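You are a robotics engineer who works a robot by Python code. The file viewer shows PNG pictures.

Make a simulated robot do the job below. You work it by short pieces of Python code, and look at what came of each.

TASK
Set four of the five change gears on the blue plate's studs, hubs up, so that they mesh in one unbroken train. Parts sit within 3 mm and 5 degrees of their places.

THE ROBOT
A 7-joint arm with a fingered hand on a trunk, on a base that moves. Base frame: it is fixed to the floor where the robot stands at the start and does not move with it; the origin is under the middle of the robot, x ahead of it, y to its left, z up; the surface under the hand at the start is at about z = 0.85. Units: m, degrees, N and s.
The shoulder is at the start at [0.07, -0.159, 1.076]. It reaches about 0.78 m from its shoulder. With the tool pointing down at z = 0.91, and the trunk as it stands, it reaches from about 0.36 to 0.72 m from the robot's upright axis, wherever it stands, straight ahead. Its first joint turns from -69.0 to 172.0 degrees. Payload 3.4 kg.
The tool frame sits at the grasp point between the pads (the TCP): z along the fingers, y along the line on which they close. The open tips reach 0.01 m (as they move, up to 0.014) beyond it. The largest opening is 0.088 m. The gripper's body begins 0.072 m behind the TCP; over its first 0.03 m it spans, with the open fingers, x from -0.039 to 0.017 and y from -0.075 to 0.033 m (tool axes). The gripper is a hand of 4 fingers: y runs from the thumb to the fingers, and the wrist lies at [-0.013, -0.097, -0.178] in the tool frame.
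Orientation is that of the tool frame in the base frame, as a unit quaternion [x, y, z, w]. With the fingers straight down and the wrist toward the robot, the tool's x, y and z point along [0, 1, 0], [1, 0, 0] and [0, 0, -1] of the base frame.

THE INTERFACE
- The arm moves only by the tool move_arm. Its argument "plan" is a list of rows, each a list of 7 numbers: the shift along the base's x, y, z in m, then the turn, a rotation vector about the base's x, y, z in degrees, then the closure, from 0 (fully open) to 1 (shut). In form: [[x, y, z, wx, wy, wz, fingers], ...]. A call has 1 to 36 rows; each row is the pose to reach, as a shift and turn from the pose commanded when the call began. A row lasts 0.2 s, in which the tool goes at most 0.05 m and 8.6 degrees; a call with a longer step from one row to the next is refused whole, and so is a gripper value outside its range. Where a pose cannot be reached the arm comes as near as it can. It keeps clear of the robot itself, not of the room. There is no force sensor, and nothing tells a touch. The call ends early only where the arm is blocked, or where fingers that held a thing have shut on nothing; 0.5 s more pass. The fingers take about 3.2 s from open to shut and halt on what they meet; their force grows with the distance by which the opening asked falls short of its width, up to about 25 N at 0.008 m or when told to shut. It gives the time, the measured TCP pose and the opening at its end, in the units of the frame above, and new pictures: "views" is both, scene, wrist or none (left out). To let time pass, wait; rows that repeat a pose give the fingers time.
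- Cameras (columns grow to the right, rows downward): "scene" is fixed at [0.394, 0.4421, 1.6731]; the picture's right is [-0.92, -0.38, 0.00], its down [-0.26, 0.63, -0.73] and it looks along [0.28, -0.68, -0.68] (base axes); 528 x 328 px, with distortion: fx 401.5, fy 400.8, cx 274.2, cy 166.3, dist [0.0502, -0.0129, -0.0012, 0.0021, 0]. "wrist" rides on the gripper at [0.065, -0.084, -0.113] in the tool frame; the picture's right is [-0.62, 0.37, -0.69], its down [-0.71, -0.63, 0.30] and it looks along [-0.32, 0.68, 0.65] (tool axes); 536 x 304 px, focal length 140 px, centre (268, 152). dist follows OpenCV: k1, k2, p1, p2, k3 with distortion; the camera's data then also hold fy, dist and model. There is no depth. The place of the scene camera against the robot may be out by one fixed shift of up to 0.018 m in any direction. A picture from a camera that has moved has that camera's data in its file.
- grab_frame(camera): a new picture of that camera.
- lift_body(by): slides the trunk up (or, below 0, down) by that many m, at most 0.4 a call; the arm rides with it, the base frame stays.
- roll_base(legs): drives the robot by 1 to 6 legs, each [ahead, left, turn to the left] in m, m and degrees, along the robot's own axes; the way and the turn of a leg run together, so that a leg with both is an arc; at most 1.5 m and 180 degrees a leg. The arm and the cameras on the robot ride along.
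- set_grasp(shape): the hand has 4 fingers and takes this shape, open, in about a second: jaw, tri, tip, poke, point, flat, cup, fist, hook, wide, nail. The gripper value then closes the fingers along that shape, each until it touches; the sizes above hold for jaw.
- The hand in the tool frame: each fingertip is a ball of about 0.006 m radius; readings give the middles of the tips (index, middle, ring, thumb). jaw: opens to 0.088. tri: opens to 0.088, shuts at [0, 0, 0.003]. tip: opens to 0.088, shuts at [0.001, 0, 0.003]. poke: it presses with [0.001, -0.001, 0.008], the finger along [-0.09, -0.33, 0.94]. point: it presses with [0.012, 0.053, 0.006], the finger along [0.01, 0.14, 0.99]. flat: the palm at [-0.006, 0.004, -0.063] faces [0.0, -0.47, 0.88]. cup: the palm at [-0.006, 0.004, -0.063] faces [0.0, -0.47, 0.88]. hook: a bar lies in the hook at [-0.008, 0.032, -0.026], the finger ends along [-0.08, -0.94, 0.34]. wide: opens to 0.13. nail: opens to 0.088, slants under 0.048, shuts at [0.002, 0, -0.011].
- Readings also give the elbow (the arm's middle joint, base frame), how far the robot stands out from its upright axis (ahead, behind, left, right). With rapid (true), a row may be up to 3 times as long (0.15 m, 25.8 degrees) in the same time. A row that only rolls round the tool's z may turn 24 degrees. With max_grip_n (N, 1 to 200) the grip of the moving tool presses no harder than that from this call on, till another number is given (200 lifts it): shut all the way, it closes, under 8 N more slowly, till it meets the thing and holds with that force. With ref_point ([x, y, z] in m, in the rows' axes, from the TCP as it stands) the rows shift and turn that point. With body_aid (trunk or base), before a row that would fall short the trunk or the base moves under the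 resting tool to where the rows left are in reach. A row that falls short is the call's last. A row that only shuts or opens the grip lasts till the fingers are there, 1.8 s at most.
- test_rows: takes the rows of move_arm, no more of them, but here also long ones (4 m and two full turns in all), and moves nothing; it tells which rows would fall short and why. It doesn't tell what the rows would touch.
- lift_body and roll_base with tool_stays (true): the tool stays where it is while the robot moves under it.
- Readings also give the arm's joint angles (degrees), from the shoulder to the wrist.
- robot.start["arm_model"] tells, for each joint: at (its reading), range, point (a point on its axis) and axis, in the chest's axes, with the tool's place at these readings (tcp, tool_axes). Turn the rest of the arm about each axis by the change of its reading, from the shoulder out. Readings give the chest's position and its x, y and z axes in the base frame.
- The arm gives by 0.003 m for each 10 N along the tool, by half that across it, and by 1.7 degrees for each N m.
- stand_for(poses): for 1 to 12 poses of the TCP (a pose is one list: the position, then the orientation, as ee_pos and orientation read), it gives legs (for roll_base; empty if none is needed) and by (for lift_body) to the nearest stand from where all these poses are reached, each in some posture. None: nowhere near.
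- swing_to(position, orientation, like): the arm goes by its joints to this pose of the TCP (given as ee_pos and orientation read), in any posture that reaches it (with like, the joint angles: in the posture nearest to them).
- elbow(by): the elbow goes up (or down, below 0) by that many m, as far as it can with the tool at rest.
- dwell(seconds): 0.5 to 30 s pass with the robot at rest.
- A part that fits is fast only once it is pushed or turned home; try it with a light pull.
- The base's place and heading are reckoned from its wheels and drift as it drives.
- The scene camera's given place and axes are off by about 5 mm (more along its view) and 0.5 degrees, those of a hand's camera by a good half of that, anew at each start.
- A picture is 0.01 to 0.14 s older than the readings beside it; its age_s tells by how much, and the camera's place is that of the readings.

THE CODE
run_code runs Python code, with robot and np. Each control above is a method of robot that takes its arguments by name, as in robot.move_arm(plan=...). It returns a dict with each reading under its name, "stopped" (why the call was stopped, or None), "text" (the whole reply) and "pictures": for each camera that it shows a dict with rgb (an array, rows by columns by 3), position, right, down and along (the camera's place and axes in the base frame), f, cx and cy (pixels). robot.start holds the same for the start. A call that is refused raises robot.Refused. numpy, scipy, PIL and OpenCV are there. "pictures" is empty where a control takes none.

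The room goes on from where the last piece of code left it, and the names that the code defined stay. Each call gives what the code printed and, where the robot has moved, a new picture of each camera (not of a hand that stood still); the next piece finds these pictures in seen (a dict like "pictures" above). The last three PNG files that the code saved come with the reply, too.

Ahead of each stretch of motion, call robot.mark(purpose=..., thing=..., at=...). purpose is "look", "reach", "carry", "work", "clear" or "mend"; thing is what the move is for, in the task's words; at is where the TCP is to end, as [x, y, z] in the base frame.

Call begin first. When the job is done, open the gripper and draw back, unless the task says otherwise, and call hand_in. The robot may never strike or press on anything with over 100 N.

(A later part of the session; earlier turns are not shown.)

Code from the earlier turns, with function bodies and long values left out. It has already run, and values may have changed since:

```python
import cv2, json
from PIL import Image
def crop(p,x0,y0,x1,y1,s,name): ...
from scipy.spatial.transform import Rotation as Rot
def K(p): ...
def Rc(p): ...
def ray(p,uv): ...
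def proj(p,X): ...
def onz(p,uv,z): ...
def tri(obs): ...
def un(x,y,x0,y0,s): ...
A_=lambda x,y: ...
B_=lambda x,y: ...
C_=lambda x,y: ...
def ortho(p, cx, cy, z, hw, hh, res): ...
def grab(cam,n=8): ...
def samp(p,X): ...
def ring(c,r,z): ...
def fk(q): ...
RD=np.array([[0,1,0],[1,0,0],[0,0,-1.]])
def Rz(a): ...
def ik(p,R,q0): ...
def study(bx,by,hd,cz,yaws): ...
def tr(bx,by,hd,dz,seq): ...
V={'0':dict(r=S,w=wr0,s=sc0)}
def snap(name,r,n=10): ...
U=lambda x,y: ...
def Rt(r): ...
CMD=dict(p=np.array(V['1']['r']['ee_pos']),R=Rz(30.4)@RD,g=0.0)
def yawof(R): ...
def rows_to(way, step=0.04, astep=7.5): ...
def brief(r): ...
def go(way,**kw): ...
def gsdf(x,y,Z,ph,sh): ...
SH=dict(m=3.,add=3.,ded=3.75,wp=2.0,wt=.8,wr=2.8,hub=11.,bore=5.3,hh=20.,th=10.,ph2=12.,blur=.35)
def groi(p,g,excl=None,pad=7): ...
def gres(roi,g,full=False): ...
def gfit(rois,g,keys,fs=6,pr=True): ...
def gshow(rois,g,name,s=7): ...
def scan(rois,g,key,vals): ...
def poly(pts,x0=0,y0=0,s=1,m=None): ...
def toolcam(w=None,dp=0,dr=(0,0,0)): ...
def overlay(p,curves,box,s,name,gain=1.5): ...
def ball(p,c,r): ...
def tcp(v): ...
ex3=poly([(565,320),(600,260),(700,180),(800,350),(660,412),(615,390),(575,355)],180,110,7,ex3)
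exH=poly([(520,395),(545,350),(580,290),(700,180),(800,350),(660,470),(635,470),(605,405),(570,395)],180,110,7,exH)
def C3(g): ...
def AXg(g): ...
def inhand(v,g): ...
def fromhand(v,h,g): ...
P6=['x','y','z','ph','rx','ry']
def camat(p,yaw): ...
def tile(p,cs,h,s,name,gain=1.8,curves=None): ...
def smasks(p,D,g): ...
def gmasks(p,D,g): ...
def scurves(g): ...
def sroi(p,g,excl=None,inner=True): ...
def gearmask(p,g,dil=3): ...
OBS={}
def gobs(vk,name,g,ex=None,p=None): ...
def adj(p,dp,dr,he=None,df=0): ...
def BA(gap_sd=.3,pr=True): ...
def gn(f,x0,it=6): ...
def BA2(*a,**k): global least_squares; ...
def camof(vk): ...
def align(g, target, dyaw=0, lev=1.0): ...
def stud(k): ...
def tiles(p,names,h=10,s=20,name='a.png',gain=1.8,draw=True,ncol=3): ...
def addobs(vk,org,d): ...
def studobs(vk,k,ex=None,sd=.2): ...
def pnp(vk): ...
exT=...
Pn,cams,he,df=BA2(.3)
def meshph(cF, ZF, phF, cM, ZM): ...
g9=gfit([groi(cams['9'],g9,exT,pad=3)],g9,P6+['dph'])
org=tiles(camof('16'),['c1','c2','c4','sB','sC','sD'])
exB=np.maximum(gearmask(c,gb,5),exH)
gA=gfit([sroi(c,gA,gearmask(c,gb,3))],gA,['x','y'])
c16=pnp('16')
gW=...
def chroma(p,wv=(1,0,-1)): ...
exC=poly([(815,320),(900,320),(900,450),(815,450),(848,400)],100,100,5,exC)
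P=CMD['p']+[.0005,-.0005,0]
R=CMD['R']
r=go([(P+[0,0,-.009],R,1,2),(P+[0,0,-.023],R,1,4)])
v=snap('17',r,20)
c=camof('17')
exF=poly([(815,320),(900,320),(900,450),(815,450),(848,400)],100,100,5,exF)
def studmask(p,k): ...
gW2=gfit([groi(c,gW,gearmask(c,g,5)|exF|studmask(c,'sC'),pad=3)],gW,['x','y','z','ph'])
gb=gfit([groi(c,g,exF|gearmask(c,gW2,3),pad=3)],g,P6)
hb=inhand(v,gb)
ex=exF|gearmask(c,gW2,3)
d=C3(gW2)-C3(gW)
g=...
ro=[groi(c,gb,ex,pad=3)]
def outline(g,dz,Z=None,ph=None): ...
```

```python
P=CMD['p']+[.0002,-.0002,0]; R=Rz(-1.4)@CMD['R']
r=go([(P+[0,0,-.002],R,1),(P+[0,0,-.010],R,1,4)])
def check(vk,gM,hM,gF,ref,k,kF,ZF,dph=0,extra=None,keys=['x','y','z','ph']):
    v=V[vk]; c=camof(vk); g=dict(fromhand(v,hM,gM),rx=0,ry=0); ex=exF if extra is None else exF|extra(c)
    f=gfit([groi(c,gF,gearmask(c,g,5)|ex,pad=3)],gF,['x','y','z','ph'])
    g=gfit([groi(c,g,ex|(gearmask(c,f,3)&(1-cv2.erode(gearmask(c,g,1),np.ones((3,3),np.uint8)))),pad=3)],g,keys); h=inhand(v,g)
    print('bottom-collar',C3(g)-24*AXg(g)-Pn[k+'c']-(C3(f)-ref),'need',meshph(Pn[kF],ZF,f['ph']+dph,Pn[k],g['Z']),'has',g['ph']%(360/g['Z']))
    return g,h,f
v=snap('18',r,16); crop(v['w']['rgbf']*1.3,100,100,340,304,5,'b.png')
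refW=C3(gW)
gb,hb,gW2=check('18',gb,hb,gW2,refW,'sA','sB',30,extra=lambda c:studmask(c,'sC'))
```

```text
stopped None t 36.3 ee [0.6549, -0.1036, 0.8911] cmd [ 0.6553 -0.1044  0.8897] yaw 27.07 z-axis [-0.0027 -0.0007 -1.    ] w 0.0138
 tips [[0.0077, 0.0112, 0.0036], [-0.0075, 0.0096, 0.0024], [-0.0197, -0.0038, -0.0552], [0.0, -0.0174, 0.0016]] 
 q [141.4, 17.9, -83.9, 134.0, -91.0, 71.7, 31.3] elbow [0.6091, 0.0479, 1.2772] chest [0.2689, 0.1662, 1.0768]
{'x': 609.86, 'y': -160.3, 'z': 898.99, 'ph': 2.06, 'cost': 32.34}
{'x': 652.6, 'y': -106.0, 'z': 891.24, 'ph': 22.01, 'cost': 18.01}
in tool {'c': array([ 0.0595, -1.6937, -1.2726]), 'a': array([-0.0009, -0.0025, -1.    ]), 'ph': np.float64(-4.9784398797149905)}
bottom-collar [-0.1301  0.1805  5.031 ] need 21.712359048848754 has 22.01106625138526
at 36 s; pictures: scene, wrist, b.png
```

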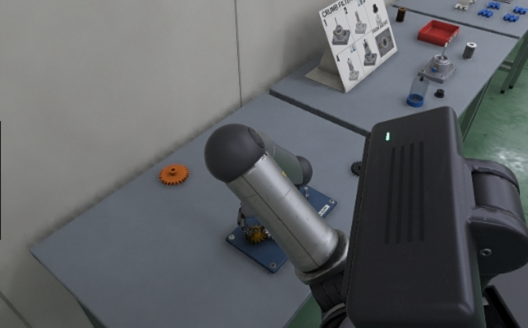

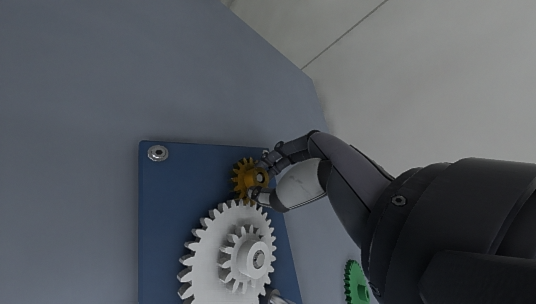

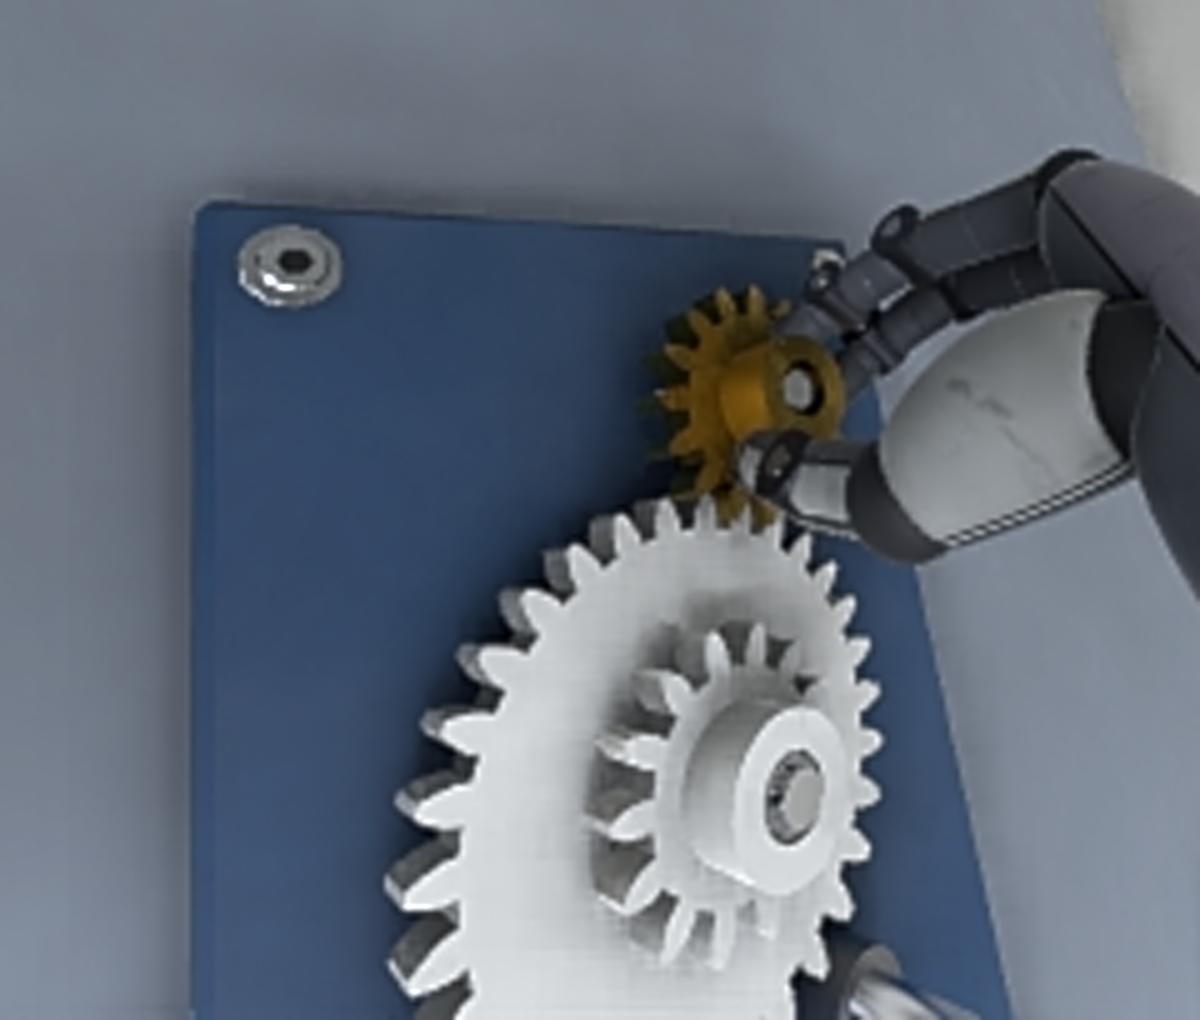

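```python
P=CMD['p']+[0,0,-.004]; R=CMD['R']
r=go([(P,R,1,2)])
robot.mark(purpose='clear',thing='brass change gear',at=[0.660,-0.106,0.93])
r=go([(P,R,.55),(P+[0,0,.018],R,.5),(P+[.004,-.002,.042],25,.45)])
v=snap('19',r,16); crop(v['w']['rgbf']*1.3,100,100,340,304,5,'b.png'); c=camof('19')
gA=dict(gb,z=887.5); gW3=gfit([groi(c,gW2,gearmask(c,gA,3)|exT|studmask(c,'sC'),pad=3)],gW2,['x','y','z','ph','dph'])
gA=gfit([groi(c,gA,gearmask(c,gW3,3)|exT,pad=3)],gA,['x','y','z','ph']); dz=gA['z']-gW3['z']+12; print('dz',dz)
if abs(dz)<2.5:
    robot.mark(purpose='reach',thing='orange change gear',at=[0.967,-0.224,0.871])
    r=go([((.70,-.12,.945),20,.45,2),((.92,-.207,.935),-5,.45,6),((.967,-.224,.912),-10,.45,3)])
    v=snap('20',r,16); crop(v['w'],180,110,340,250,7,'a.png')
    c=camof('20'); go_=dict(SH,x=965.7,y=-224.9,z=872,ph=1.1,Z=26,rx=0,ry=0)
    go_=gfit([groi(c,go_,cv2.dilate(exT,np.ones((5,5),np.uint8)))],go_,['x','y','z','ph']); ho=inhand(v,go_); print(tcp(v)[0])
```

```text
stopped None t 37.0 ee [0.6543, -0.104, 0.8871] cmd [ 0.6553 -0.1044  0.8857] yaw 27.07 z-axis [-0.0027 -0.0007 -1.    ] w 0.0137
 tips [[0.0074, 0.0101, 0.0044], [-0.0079, 0.0078, 0.0027], [-0.0197, -0.0038, -0.0552], [0.0008, -0.0184, 0.0016]] 
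 q [141.3, 18.5, -83.4, 134.0, -90.4, 71.4, 30.6] elbow [0.6099, 0.049, 1.2733] chest [0.2689, 0.166, 1.0768]
stopped None t 39.0 ee [0.6582, -0.1029, 0.9291] cmd [ 0.6593 -0.1064  0.9277] yaw 25.01 z-axis [ 0.0055  0.0012 -1.    ] w 0.0472
 tips [[0.0074, 0.0303, 0.0028], [-0.0072, 0.0293, 0.0029], [-0.0214, -0.0065, -0.0459], [0.0007, -0.0314, 0.0026]] 
 q [142.4, 11.6, -88.8, 134.2, -95.1, 74.7, 38.7] elbow [0.5923, 0.0762, 1.2899] chest [0.269, 0.1663, 1.0768]
{'x': 610.49, 'y': -160.15, 'z': 900.02, 'ph': 3.22, 'dph': 24.15, 'cost': 29.56}
{'x': 652.71, 'y': -106.06, 'z': 888.23, 'ph': 17.71, 'cost': 16.73}
dz 0.2149590986266503
stopped None t 41.8 ee [0.9661, -0.2245, 0.9136] cmd [ 0.967 -0.224  0.912] yaw -10.14 z-axis [ 0.0013 -0.0015 -1.    ] w 0.0476
 tips [[0.0074, 0.0303, 0.0028], [-0.0072, 0.0293, 0.0029], [-0.0214, -0.0065, -0.0459], [0.0007, -0.0314, 0.0026]] 
 q [110.3, 37.1, -72.6, 52.6, -90.3, 53.1, 123.2] elbow [0.6732, -0.0011, 1.1408] chest [0.2695, 0.1662, 1.0768]
{'x': 965.67, 'y': -226.41, 'z': 871.7, 'ph': 0.75, 'cost': 11.72}
in tool {'c': array([-2.4435, -0.4824, 41.6406]), 'a': array([-0.0008,  0.0032, -1.    ]), 'ph': np.float64(10.831738675366111)}
[ 0.9664 -0.224   0.9133]
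at 42 s; pictures: scene, wrist, b.png, a.png
```

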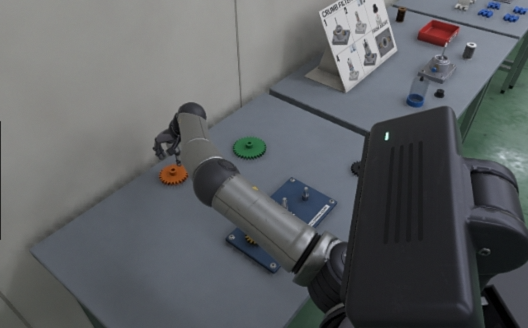

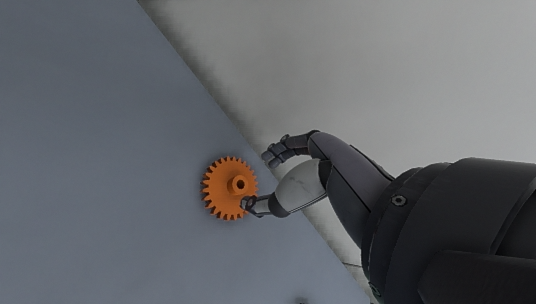

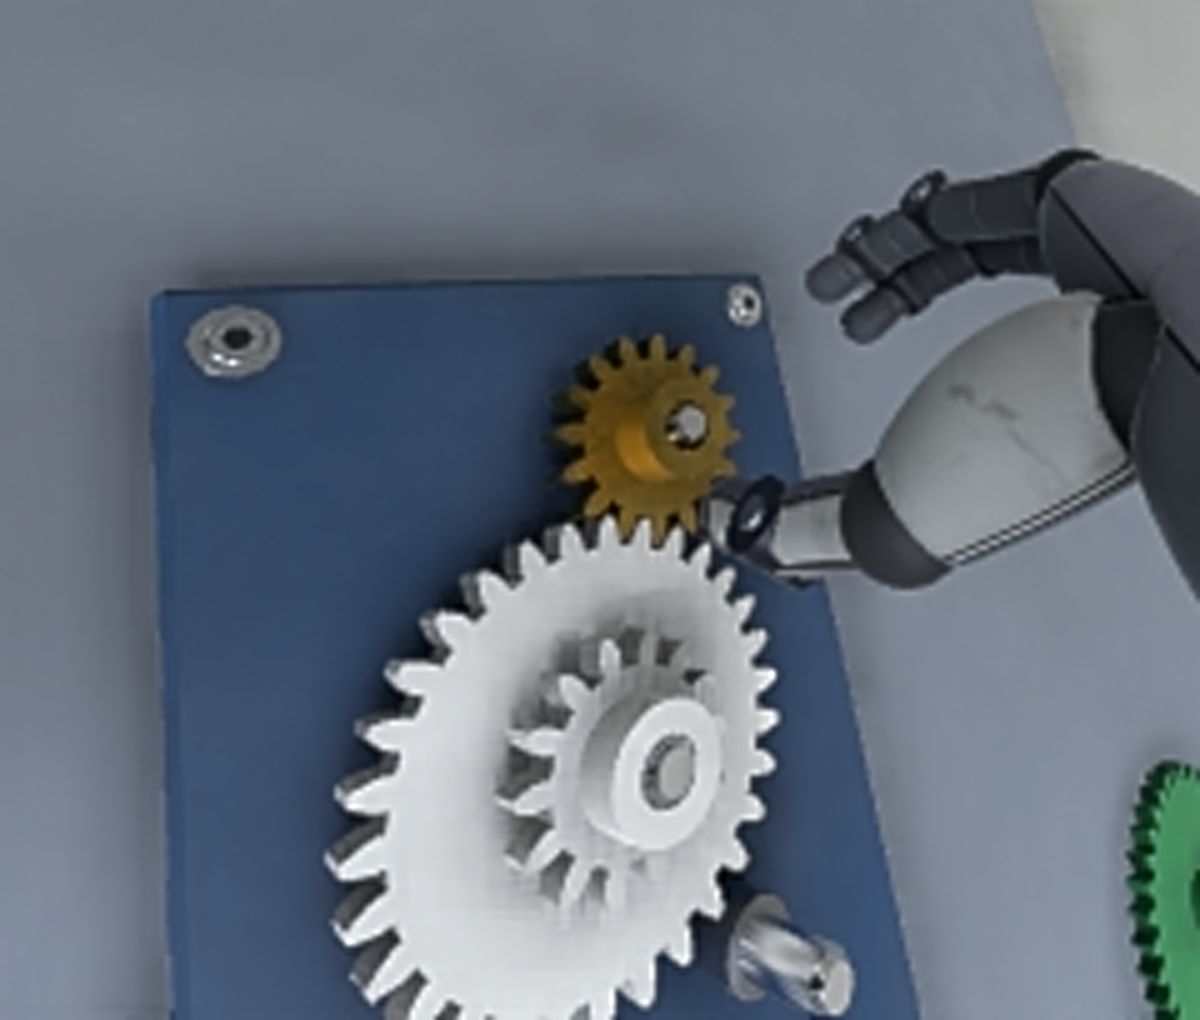

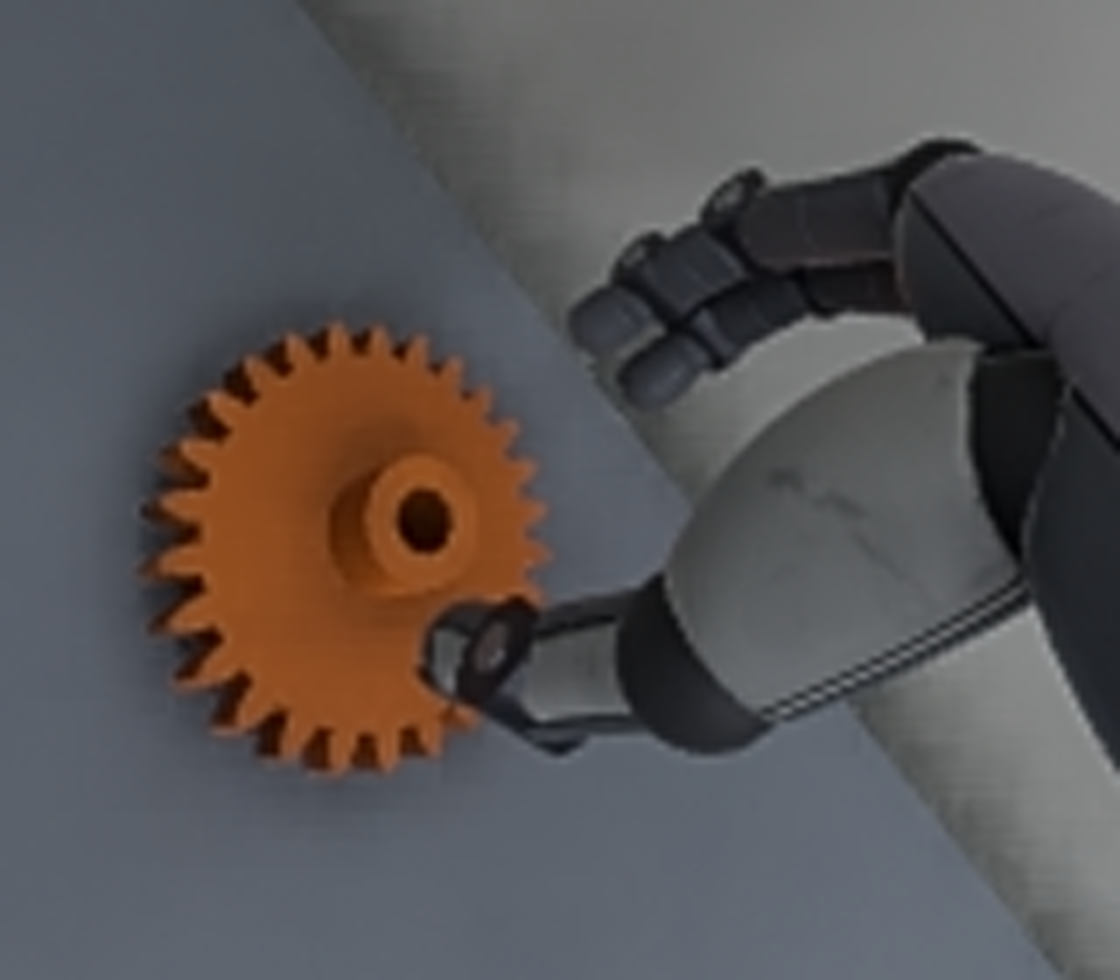

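```python
P=np.array([.9664,-.2257,.8696])
r=go([(P+[0,0,.015],-10,.5,2),(P,-10,.55,2)])
v=snap('21',r,10); c=camof('21')
g=gfit([groi(c,go_,exT|exF|ex3)],go_,['x','y','z','ph']); h=inhand(v,g)
if -1.8<h['c'][2]<1.5 and np.hypot(h['c'][0]+.8,h['c'][1]+.5)<2.5:
    r=go([(P,-10,1.0),(P,-10,1.0)],max_grip_n=13)
    v=snap('22',r,12); c=camof('22'); go_=gfit([groi(c,g,exF)],g,P6); ho=inhand(v,go_)
    need=meshph(Pn['sB'],14,gW3['ph']+gW3['dph'],Pn['sC'],26); print(need,[(need-ho['ph'])%(360/26)+360/26*i for i in range(3)])
crop(v['w'],180,110,340,250,7,'a.png')
```

```text
stopped None t 43.2 ee [0.9668, -0.224, 0.8698] cmd [ 0.9664 -0.2257  0.8696] yaw -10.14 z-axis [ 0.  0. -1.] w 0.0395
 tips [[0.0083, 0.0267, 0.0032], [-0.0077, 0.0256, 0.0026], [-0.0206, -0.0057, -0.0473], [0.001, -0.0258, 0.0014]] 
 q [105.3, 38.9, -67.4, 51.9, -87.5, 49.6, 120.3] elbow [0.681, -0.005, 1.1197] chest [0.2695, 0.166, 1.0768]
{'x': 966.39, 'y': -226.41, 'z': 871.17, 'ph': 0.68, 'cost': 11.6}
in tool {'c': array([-1.7462, -0.5246, -1.1021]), 'a': array([-0.0012,  0.0008, -1.    ]), 'ph': np.float64(10.802950700030745)}
stopped None t 45.4 ee [0.9669, -0.2239, 0.8697] cmd [ 0.9664 -0.2257  0.8696] yaw -10.14 z-axis [ 0.  0. -1.] w 0.0172
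 tips [[0.008, 0.0124, 0.003], [-0.0084, 0.0128, 0.0033], [-0.0209, -0.0049, -0.0524], [-0.0001, -0.0156, 0.0015]] 
 q [105.3, 38.9, -67.4, 51.8, -87.5, 49.6, 120.3] elbow [0.681, -0.005, 1.1197] chest [0.2696, 0.166, 1.0768]
{'x': 967.98, 'y': -226.42, 'z': 871.48, 'ph': 1.39, 'rx': 0.2, 'ry': -0.16, 'cost': 13.17}
in tool {'c': array([-1.6606,  0.9173, -1.5879]), 'a': array([-0.0049, -0.002 , -1.    ]), 'ph': np.float64(11.490542706510931)}
9.202466339925301 [np.float64(11.558077479568217), np.float64(25.404231325722066), np.float64(39.25038517187591)]
at 45 s; pictures: scene, wrist, a.png
```

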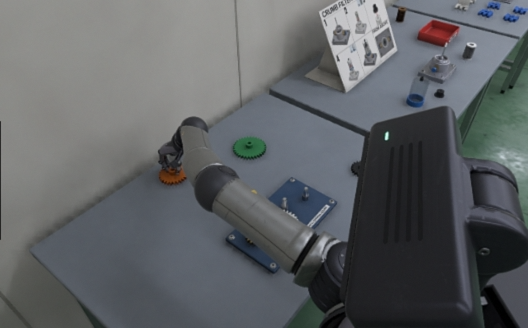

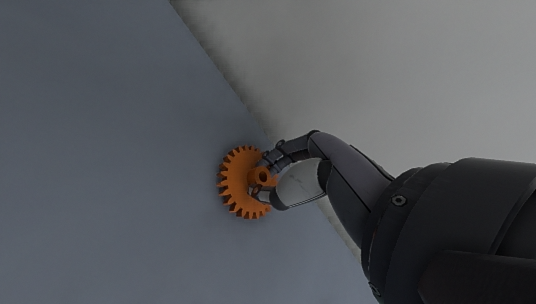

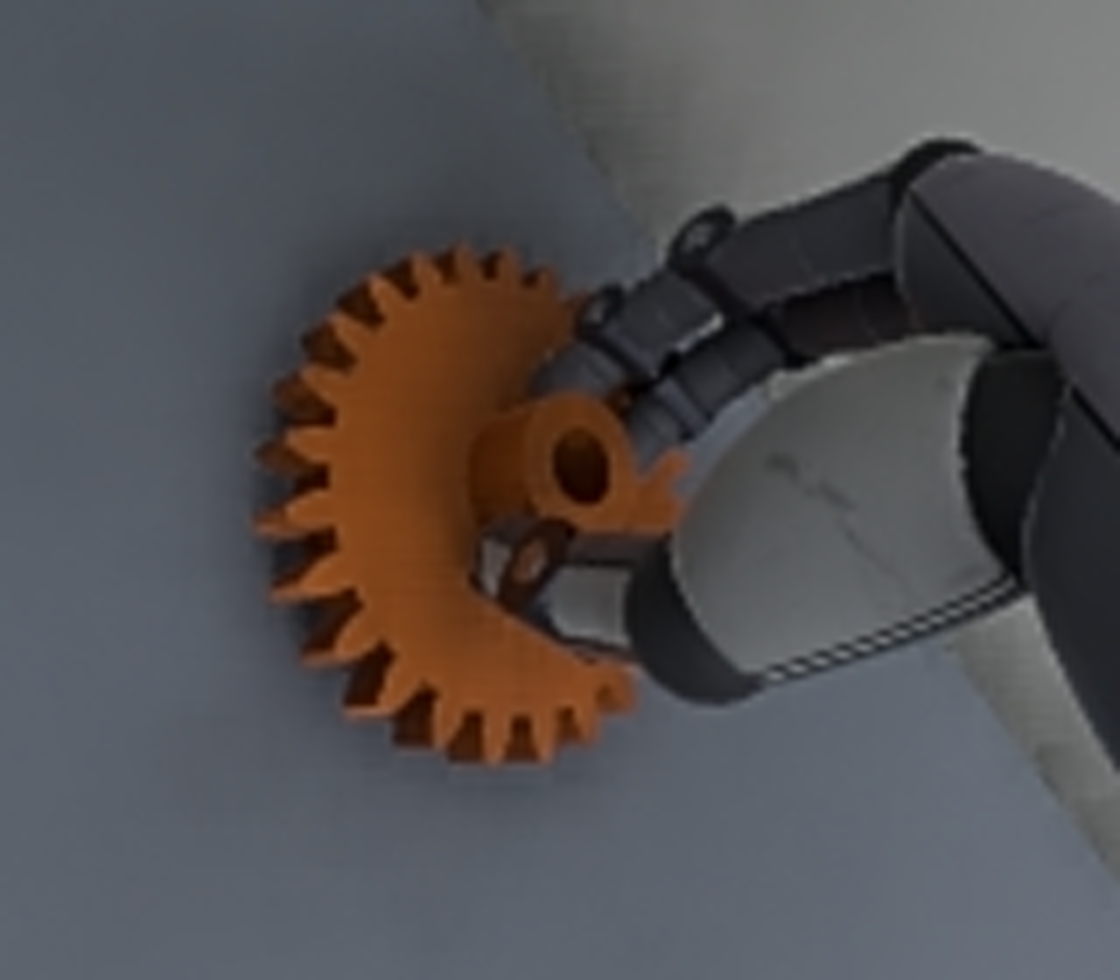

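```python
robot.mark(purpose='carry',thing='orange change gear',at=[0.622,-0.218,0.899])
P=CMD['p'].copy(); Rg=Rz(11)@RD; Pg=(np.r_[Pn['sC'][:2],935.]-Rg@ho['c'])/1000
r=go([(P+[0,0,.008],-10,1),(P+[-.004,0,.035],-10,1),((.925,-.225,.94),-8,1,2),(Pg+[.04,0,.014],10,1,7),(Pg+[.008,0,.003],11,1),(Pg,11,1)])
v=snap('23',r,20); crop(v['w']['rgbf']*1.3,100,60,340,304,5,'b.png'); print(tcp(v)[0]-CMD['p'])
c=camof('23'); g=fromhand(v,ho,go_); go_=gfit([groi(c,g,exF,pad=3)],g,P6); ho=inhand(v,go_)
org=tiles(c,['c1','c2','c4','sA','sB','sD'])
```

```text
stopped None t 48.5 ee [0.6192, -0.2169, 0.9361] cmd [ 0.6207 -0.2177  0.9334] yaw 11.03 z-axis [ 0.  0. -1.] w 0.0169
 tips [[0.008, 0.0124, 0.003], [-0.0084, 0.0128, 0.0033], [-0.0207, -0.0036, -0.0542], [-0.0001, -0.0156, 0.0015]] 
 q [145.1, 28.7, -103.3, 120.5, -96.4, 78.6, 43.6] elbow [0.5994, -0.0092, 1.2696] chest [0.2689, 0.1659, 1.0764]
[-0.0009  0.0001  0.0014]
{'x': 620.97, 'y': -219.07, 'z': 936.55, 'ph': 22.9, 'rx': -0.15, 'ry': 0.33, 'cost': 27.47}
in tool {'c': array([-1.6972,  0.7927, -1.7722]), 'a': array([-0.0019,  0.0067, -1.    ]), 'ph': np.float64(11.927805747195084)}
{'c1': [206.0, 200.0], 'c2': [605.0, 209.0], 'c4': [1003.0, 206.0], 'sA': [210.0, 614.0], 'sB': [607.0, 615.0], 'sD': [1009.0, 603.0]}
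at 49 s; pictures: scene, wrist, b.png, a.png
```

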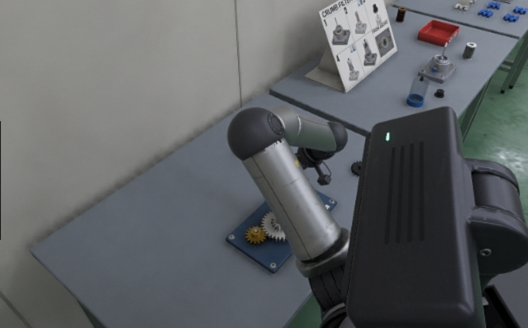

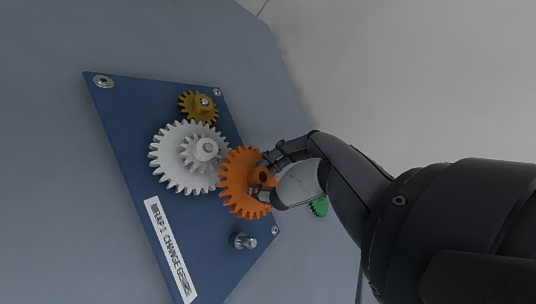

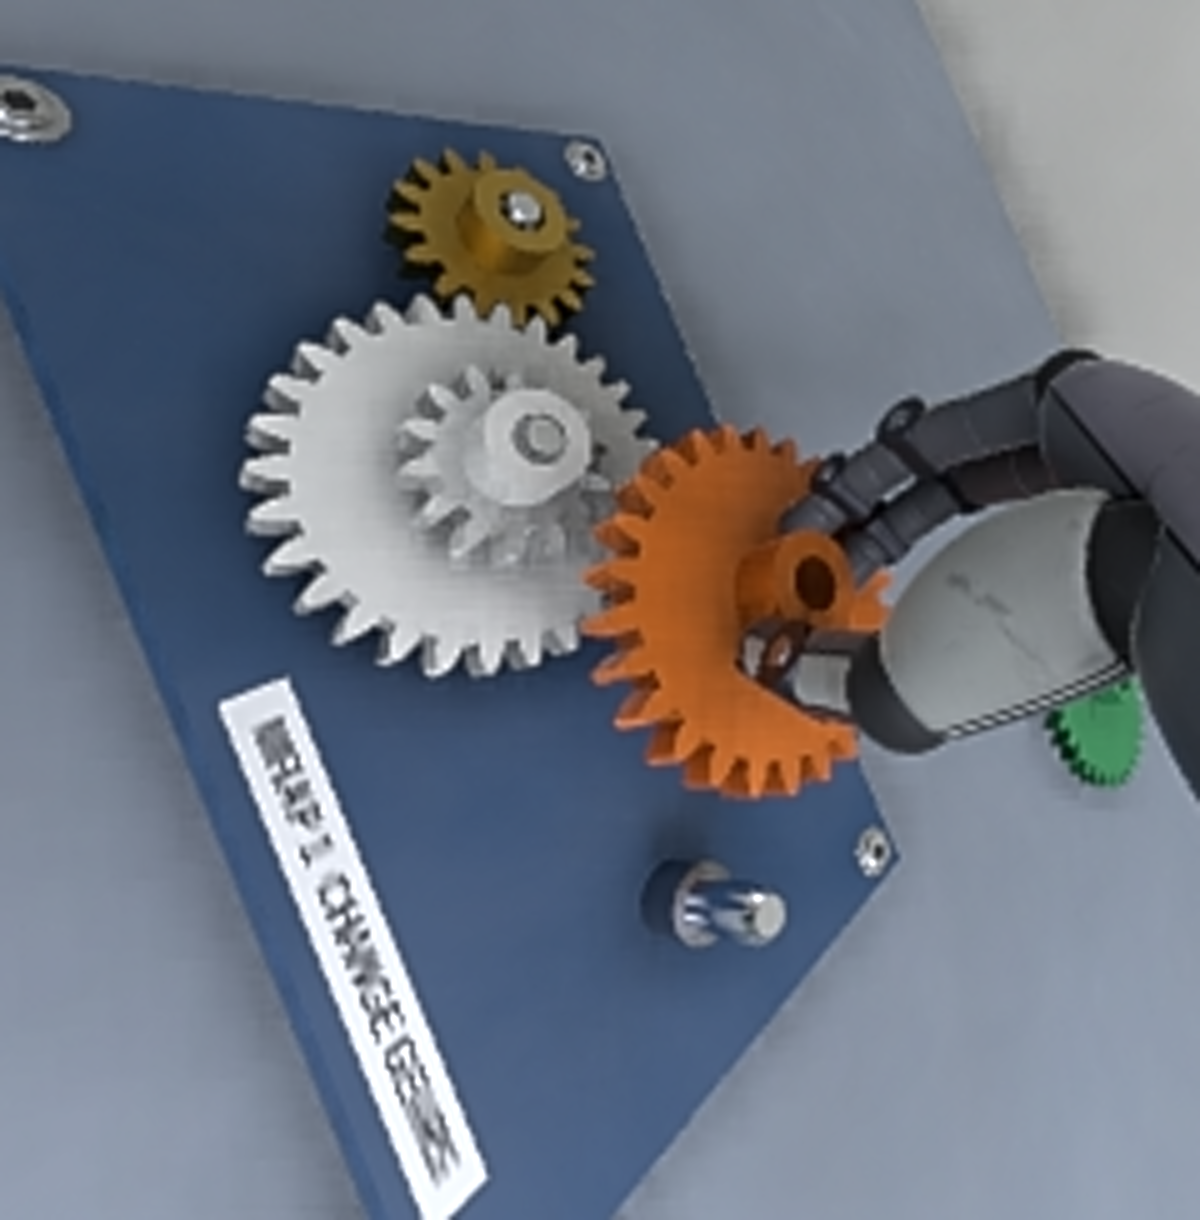

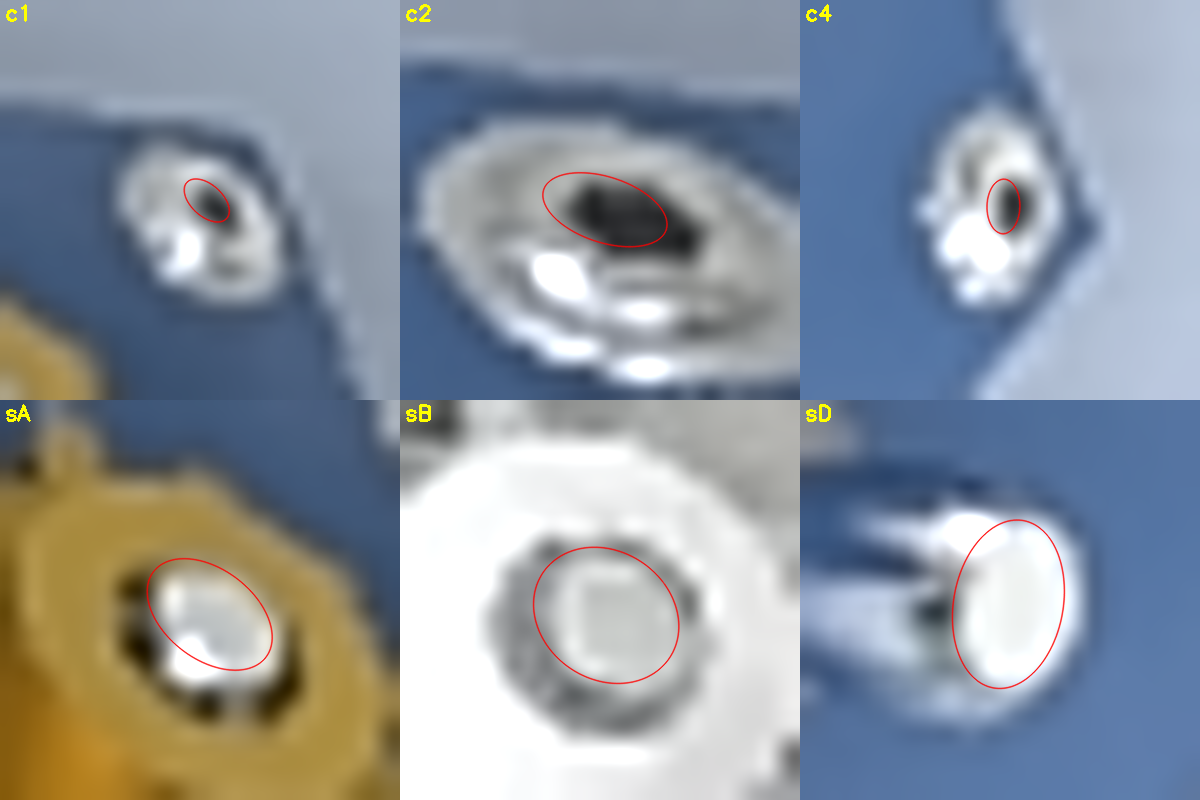

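```python
addobs('23',org,{'c1':(216,208,.2),'c2':(636,222,.25),'c4':(1016,208,.25),'sA':(222,619,.25),'sB':(621,616,.3)})
studobs('23','sD')
gW4=gfit([groi(c,gW3,gearmask(c,go_,5)|gearmask(c,gA,3),pad=3)],gW3,['x','y','z','ph','dph']); OBS['23','gB']=(proj(c,(C3(gW4)-[0,0,26])/1000),.25)
c23=pnp('23')
gW4=gfit([groi(c23,gW4,gearmask(c,go_,5)|gearmask(c,gA,3),pad=3)],gW4,['x','y','z','ph','dph'])
for pp in(chroma(c23),c23):
    ex=exF|(gearmask(c23,gW4,3)&(1-cv2.erode(gearmask(c,go_,1),np.ones((3,3),np.uint8))))
    g=gfit([groi(pp,go_,ex,pad=3)],go_,P6); print('   bottom-stud',C3(g)-24*AXg(g)-Pn['sC'],g['ph']%(360/26))
print('need',meshph(Pn['sB'],14,gW4['ph']+gW4['dph'],Pn['sC'],26))
overlay(c23,[outline(g,14),outline(gW4,14,14,gW4['ph']+gW4['dph'])],(170,120,285,225),10,'b.png',1.3)
```

```text
sD [ 0.4278 -0.7887  0.    ] 26.29 18.7
{'x': 610.58, 'y': -160.73, 'z': 899.87, 'ph': 3.22, 'dph': 24.16, 'cost': 21.76}
pnp [-0.3936  0.305  -0.023   0.0875  0.0345  0.061 ] {'c1': [0.06, -0.04], 'c2': [-0.19, -0.02], 'c4': [-0.19, 0.03], 'sA': [0.08, 0.12], 'sB': [0.02, 0.17], 'sD': [-0.01, -0.05], 'sDc': [0.04, -0.03], 'gB': [0.09, -0.05]}
{'x': 610.07, 'y': -160.08, 'z': 899.86, 'ph': 3.26, 'dph': 24.17, 'cost': 22.15}
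{'x': 621.58, 'y': -219.19, 'z': 935.02, 'ph': 22.9, 'rx': 0.55, 'ry': 1.59, 'cost': 21.39}
   bottom-stud [-1.038   0.158   9.4428] 9.054165460088072
{'x': 620.64, 'y': -218.54, 'z': 936.25, 'ph': 22.84, 'rx': -0.32, 'ry': 0.38, 'cost': 16.9}
   bottom-stud [-1.4813  0.4513 10.6588] 8.990544186718996
need 9.166095337586945
at 49 s; pictures: b.png
```

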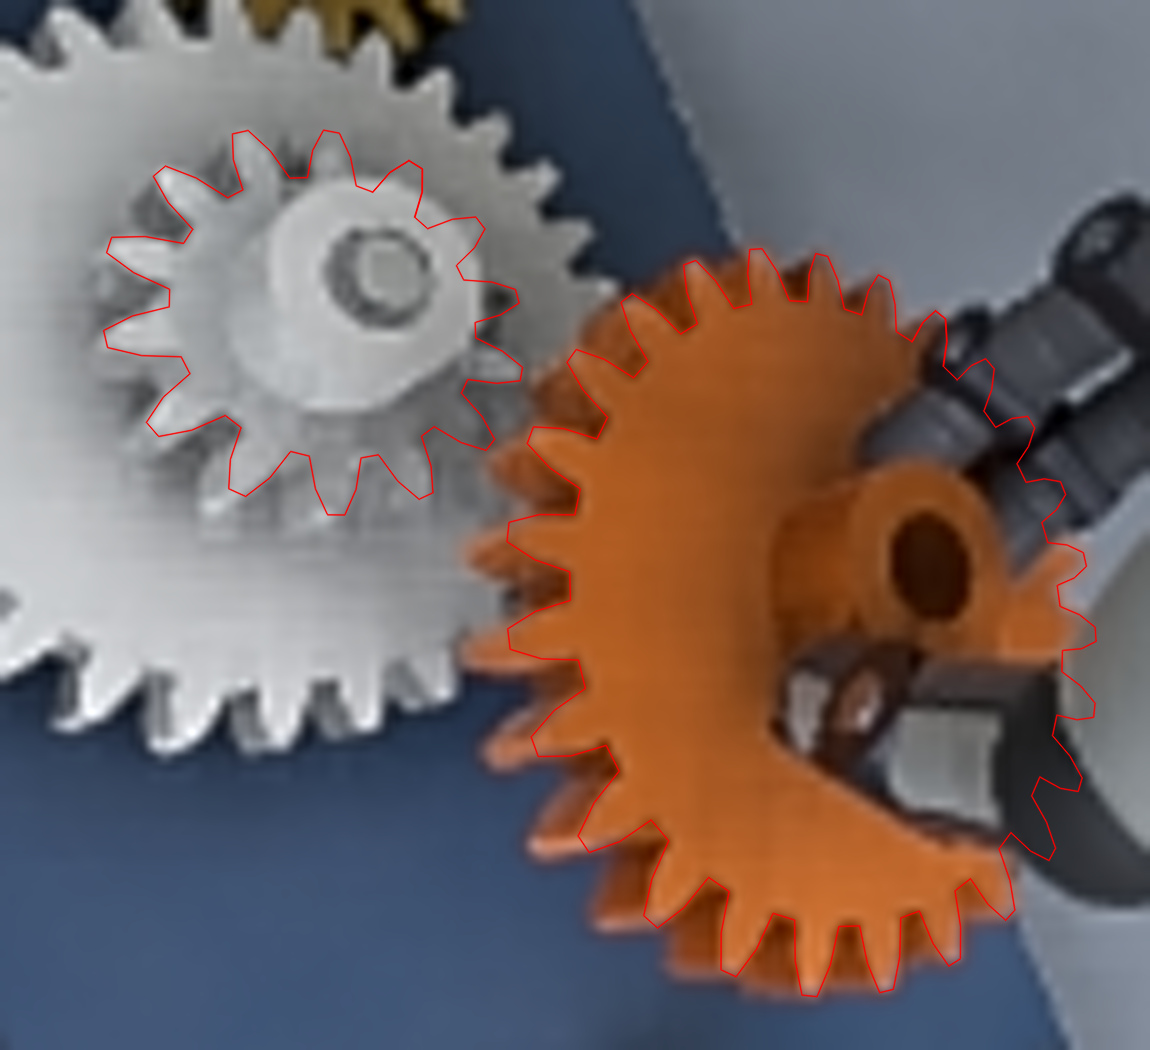

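```python
refW=C3(gW4)
P=CMD['p']+[.0017,-.0003,0]; R=CMD['R']
r=go([(P+[0,0,-.003],R,1),(P+[0,0,-.007],R,1),(P+[0,0,-.0215],R,1,4)])
v=snap('24',r,16); crop(v['w']['rgbf']*1.3,100,60,340,304,5,'b.png'); print(tcp(v)[0]-CMD['p'])
go_,ho,gW5=check('24',go_,ho,gW4,refW,'sC','sB',14,dph=24.18,extra=lambda c:gearmask(c,gA,3),keys=P6)
```

```text
stopped None t 50.2 ee [0.6209, -0.2175, 0.9127] cmd [ 0.6224 -0.218   0.9119] yaw 11.03 z-axis [-0.0028 -0.0003 -1.    ] w 0.0168
 tips [[0.008, 0.0124, 0.003], [-0.0084, 0.0128, 0.0033], [-0.0207, -0.0036, -0.0542], [-0.0001, -0.0156, 0.0015]] 
 q [145.0, 31.3, -100.7, 120.7, -94.0, 76.5, 41.0] elbow [0.6056, -0.0173, 1.2621] chest [0.2688, 0.1658, 1.0764]
[-0.0022  0.0014  0.0014]
{'x': 609.38, 'y': -159.21, 'z': 899.89, 'ph': 3.27, 'cost': 23.64}
{'x': 621.26, 'y': -218.11, 'z': 915.1, 'ph': 23.14, 'rx': -0.26, 'ry': 0.35, 'cost': 16.35}
in tool {'c': array([-1.7196,  0.7124, -1.7528]), 'a': array([ 0.0021,  0.0051, -1.    ]), 'ph': np.float64(12.096514259969144)}
bottom-collar [-0.1569  0.0333 15.6752] need 9.158852742049014 has 9.296183695394376
at 50 s; pictures: scene, wrist, b.png
```

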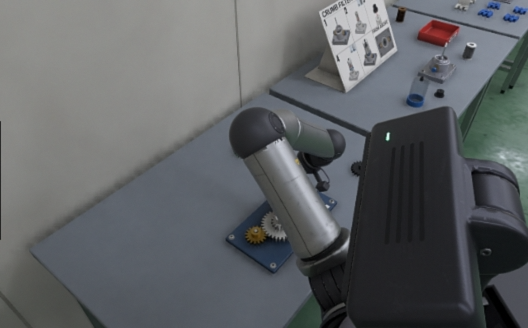

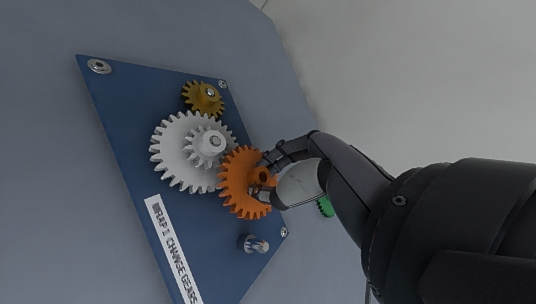

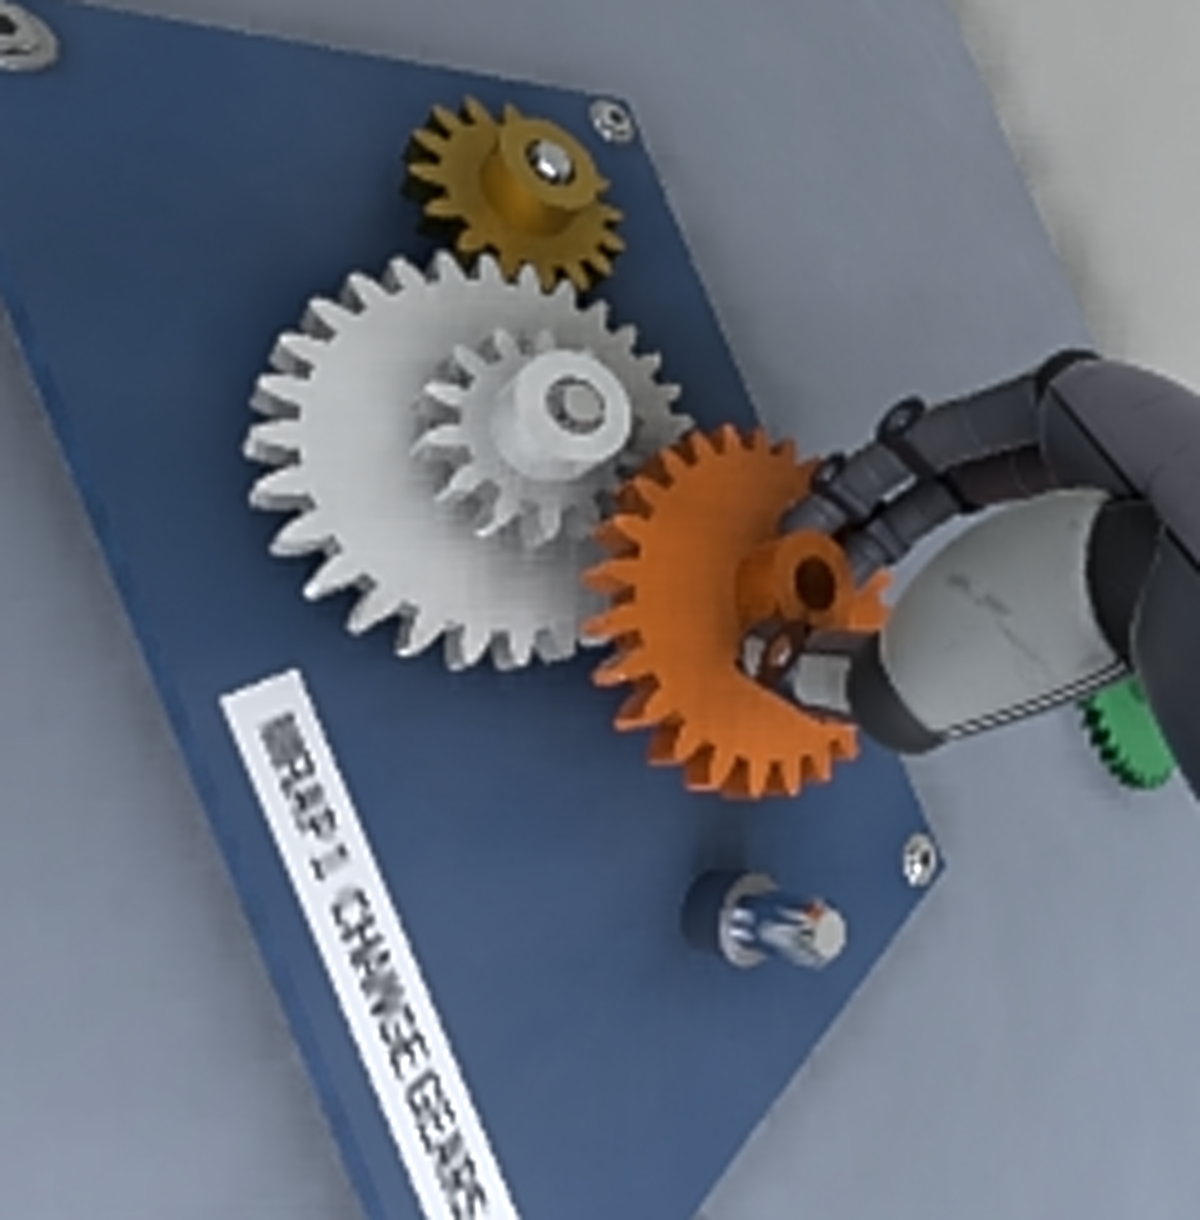

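```python
P=CMD['p'].copy(); R=CMD['R']
r=go([(P+[0,0,-.0095],R,1,4)])
v=snap('25',r,12)
go_,ho,gW5=check('25',go_,ho,gW5,refW,'sC','sB',14,dph=24.18,extra=lambda c:gearmask(c,gA,3),keys=P6)
left=go_['z']-gW5['z']; print('left',left)
if left<7.5:
    r=go([(CMD['p']+[0,0,-(left-.3)/1000],R,1,2)])
    v=snap('26',r,12)
    go_,ho,gW5=check('26',go_,ho,gW5,refW,'sC','sB',14,dph=24.18,extra=lambda c:gearmask(c,gA,3),keys=P6)
crop(v['w']['rgbf']*1.3,100,60,340,304,5,'b.png')
```

```text
stopped None t 51.3 ee [0.6216, -0.2165, 0.9028] cmd [ 0.6224 -0.218   0.9024] yaw 11.03 z-axis [-0.0028 -0.0003 -1.    ] w 0.0168
 tips [[0.008, 0.0124, 0.003], [-0.0084, 0.0128, 0.0033], [-0.0207, -0.0036, -0.0542], [-0.0001, -0.0156, 0.0015]] 
 q [145.0, 32.5, -99.6, 120.9, -93.0, 75.6, 39.7] elbow [0.6032, -0.0245, 1.2594] chest [0.2689, 0.1657, 1.0764]
{'x': 610.11, 'y': -160.37, 'z': 898.51, 'ph': 3.3, 'cost': 23.01}
{'x': 621.78, 'y': -219.03, 'z': 904.56, 'ph': 23.47, 'rx': -0.14, 'ry': 0.45, 'cost': 17.13}
in tool {'c': array([-1.7885,  0.646 , -1.9096]), 'a': array([-0.0004,  0.0052, -1.    ]), 'ph': np.float64(12.431363275877748)}
bottom-collar [-0.4084  0.3178  6.5241] need 9.141885762370627 has 9.62319667427996
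left 6.056388603984601
stopped None t 52.0 ee [0.6218, -0.2176, 0.8974] cmd [ 0.6224 -0.218   0.8967] yaw 11.03 z-axis [-0.0013 -0.0015 -1.    ] w 0.0164
 tips [[0.0067, 0.0128, 0.0027], [-0.0066, 0.0112, 0.0026], [-0.0203, -0.0029, -0.0548], [-0.0001, -0.0156, 0.0015]] 
 q [145.0, 33.2, -98.9, 120.8, -92.3, 75.0, 39.0] elbow [0.6053, -0.0261, 1.2584] chest [0.2704, 0.1642, 1.0762]
{'x': 610.97, 'y': -160.62, 'z': 898.84, 'ph': 3.41, 'cost': 21.36}
{'x': 623.11, 'y': -219.68, 'z': 898.73, 'ph': 24.83, 'rx': 0.18, 'ry': 0.48, 'cost': 21.05}
in tool {'c': array([-1.9492,  0.6187, -1.3062]), 'a': array([-0.0081,  0.0063, -0.9999]), 'ph': np.float64(13.661099777244386)}
bottom-collar [0.0439 0.0601 0.3519] need 9.079285904001658 has 10.979632739364096
at 52 s; pictures: scene, wrist, b.png
```

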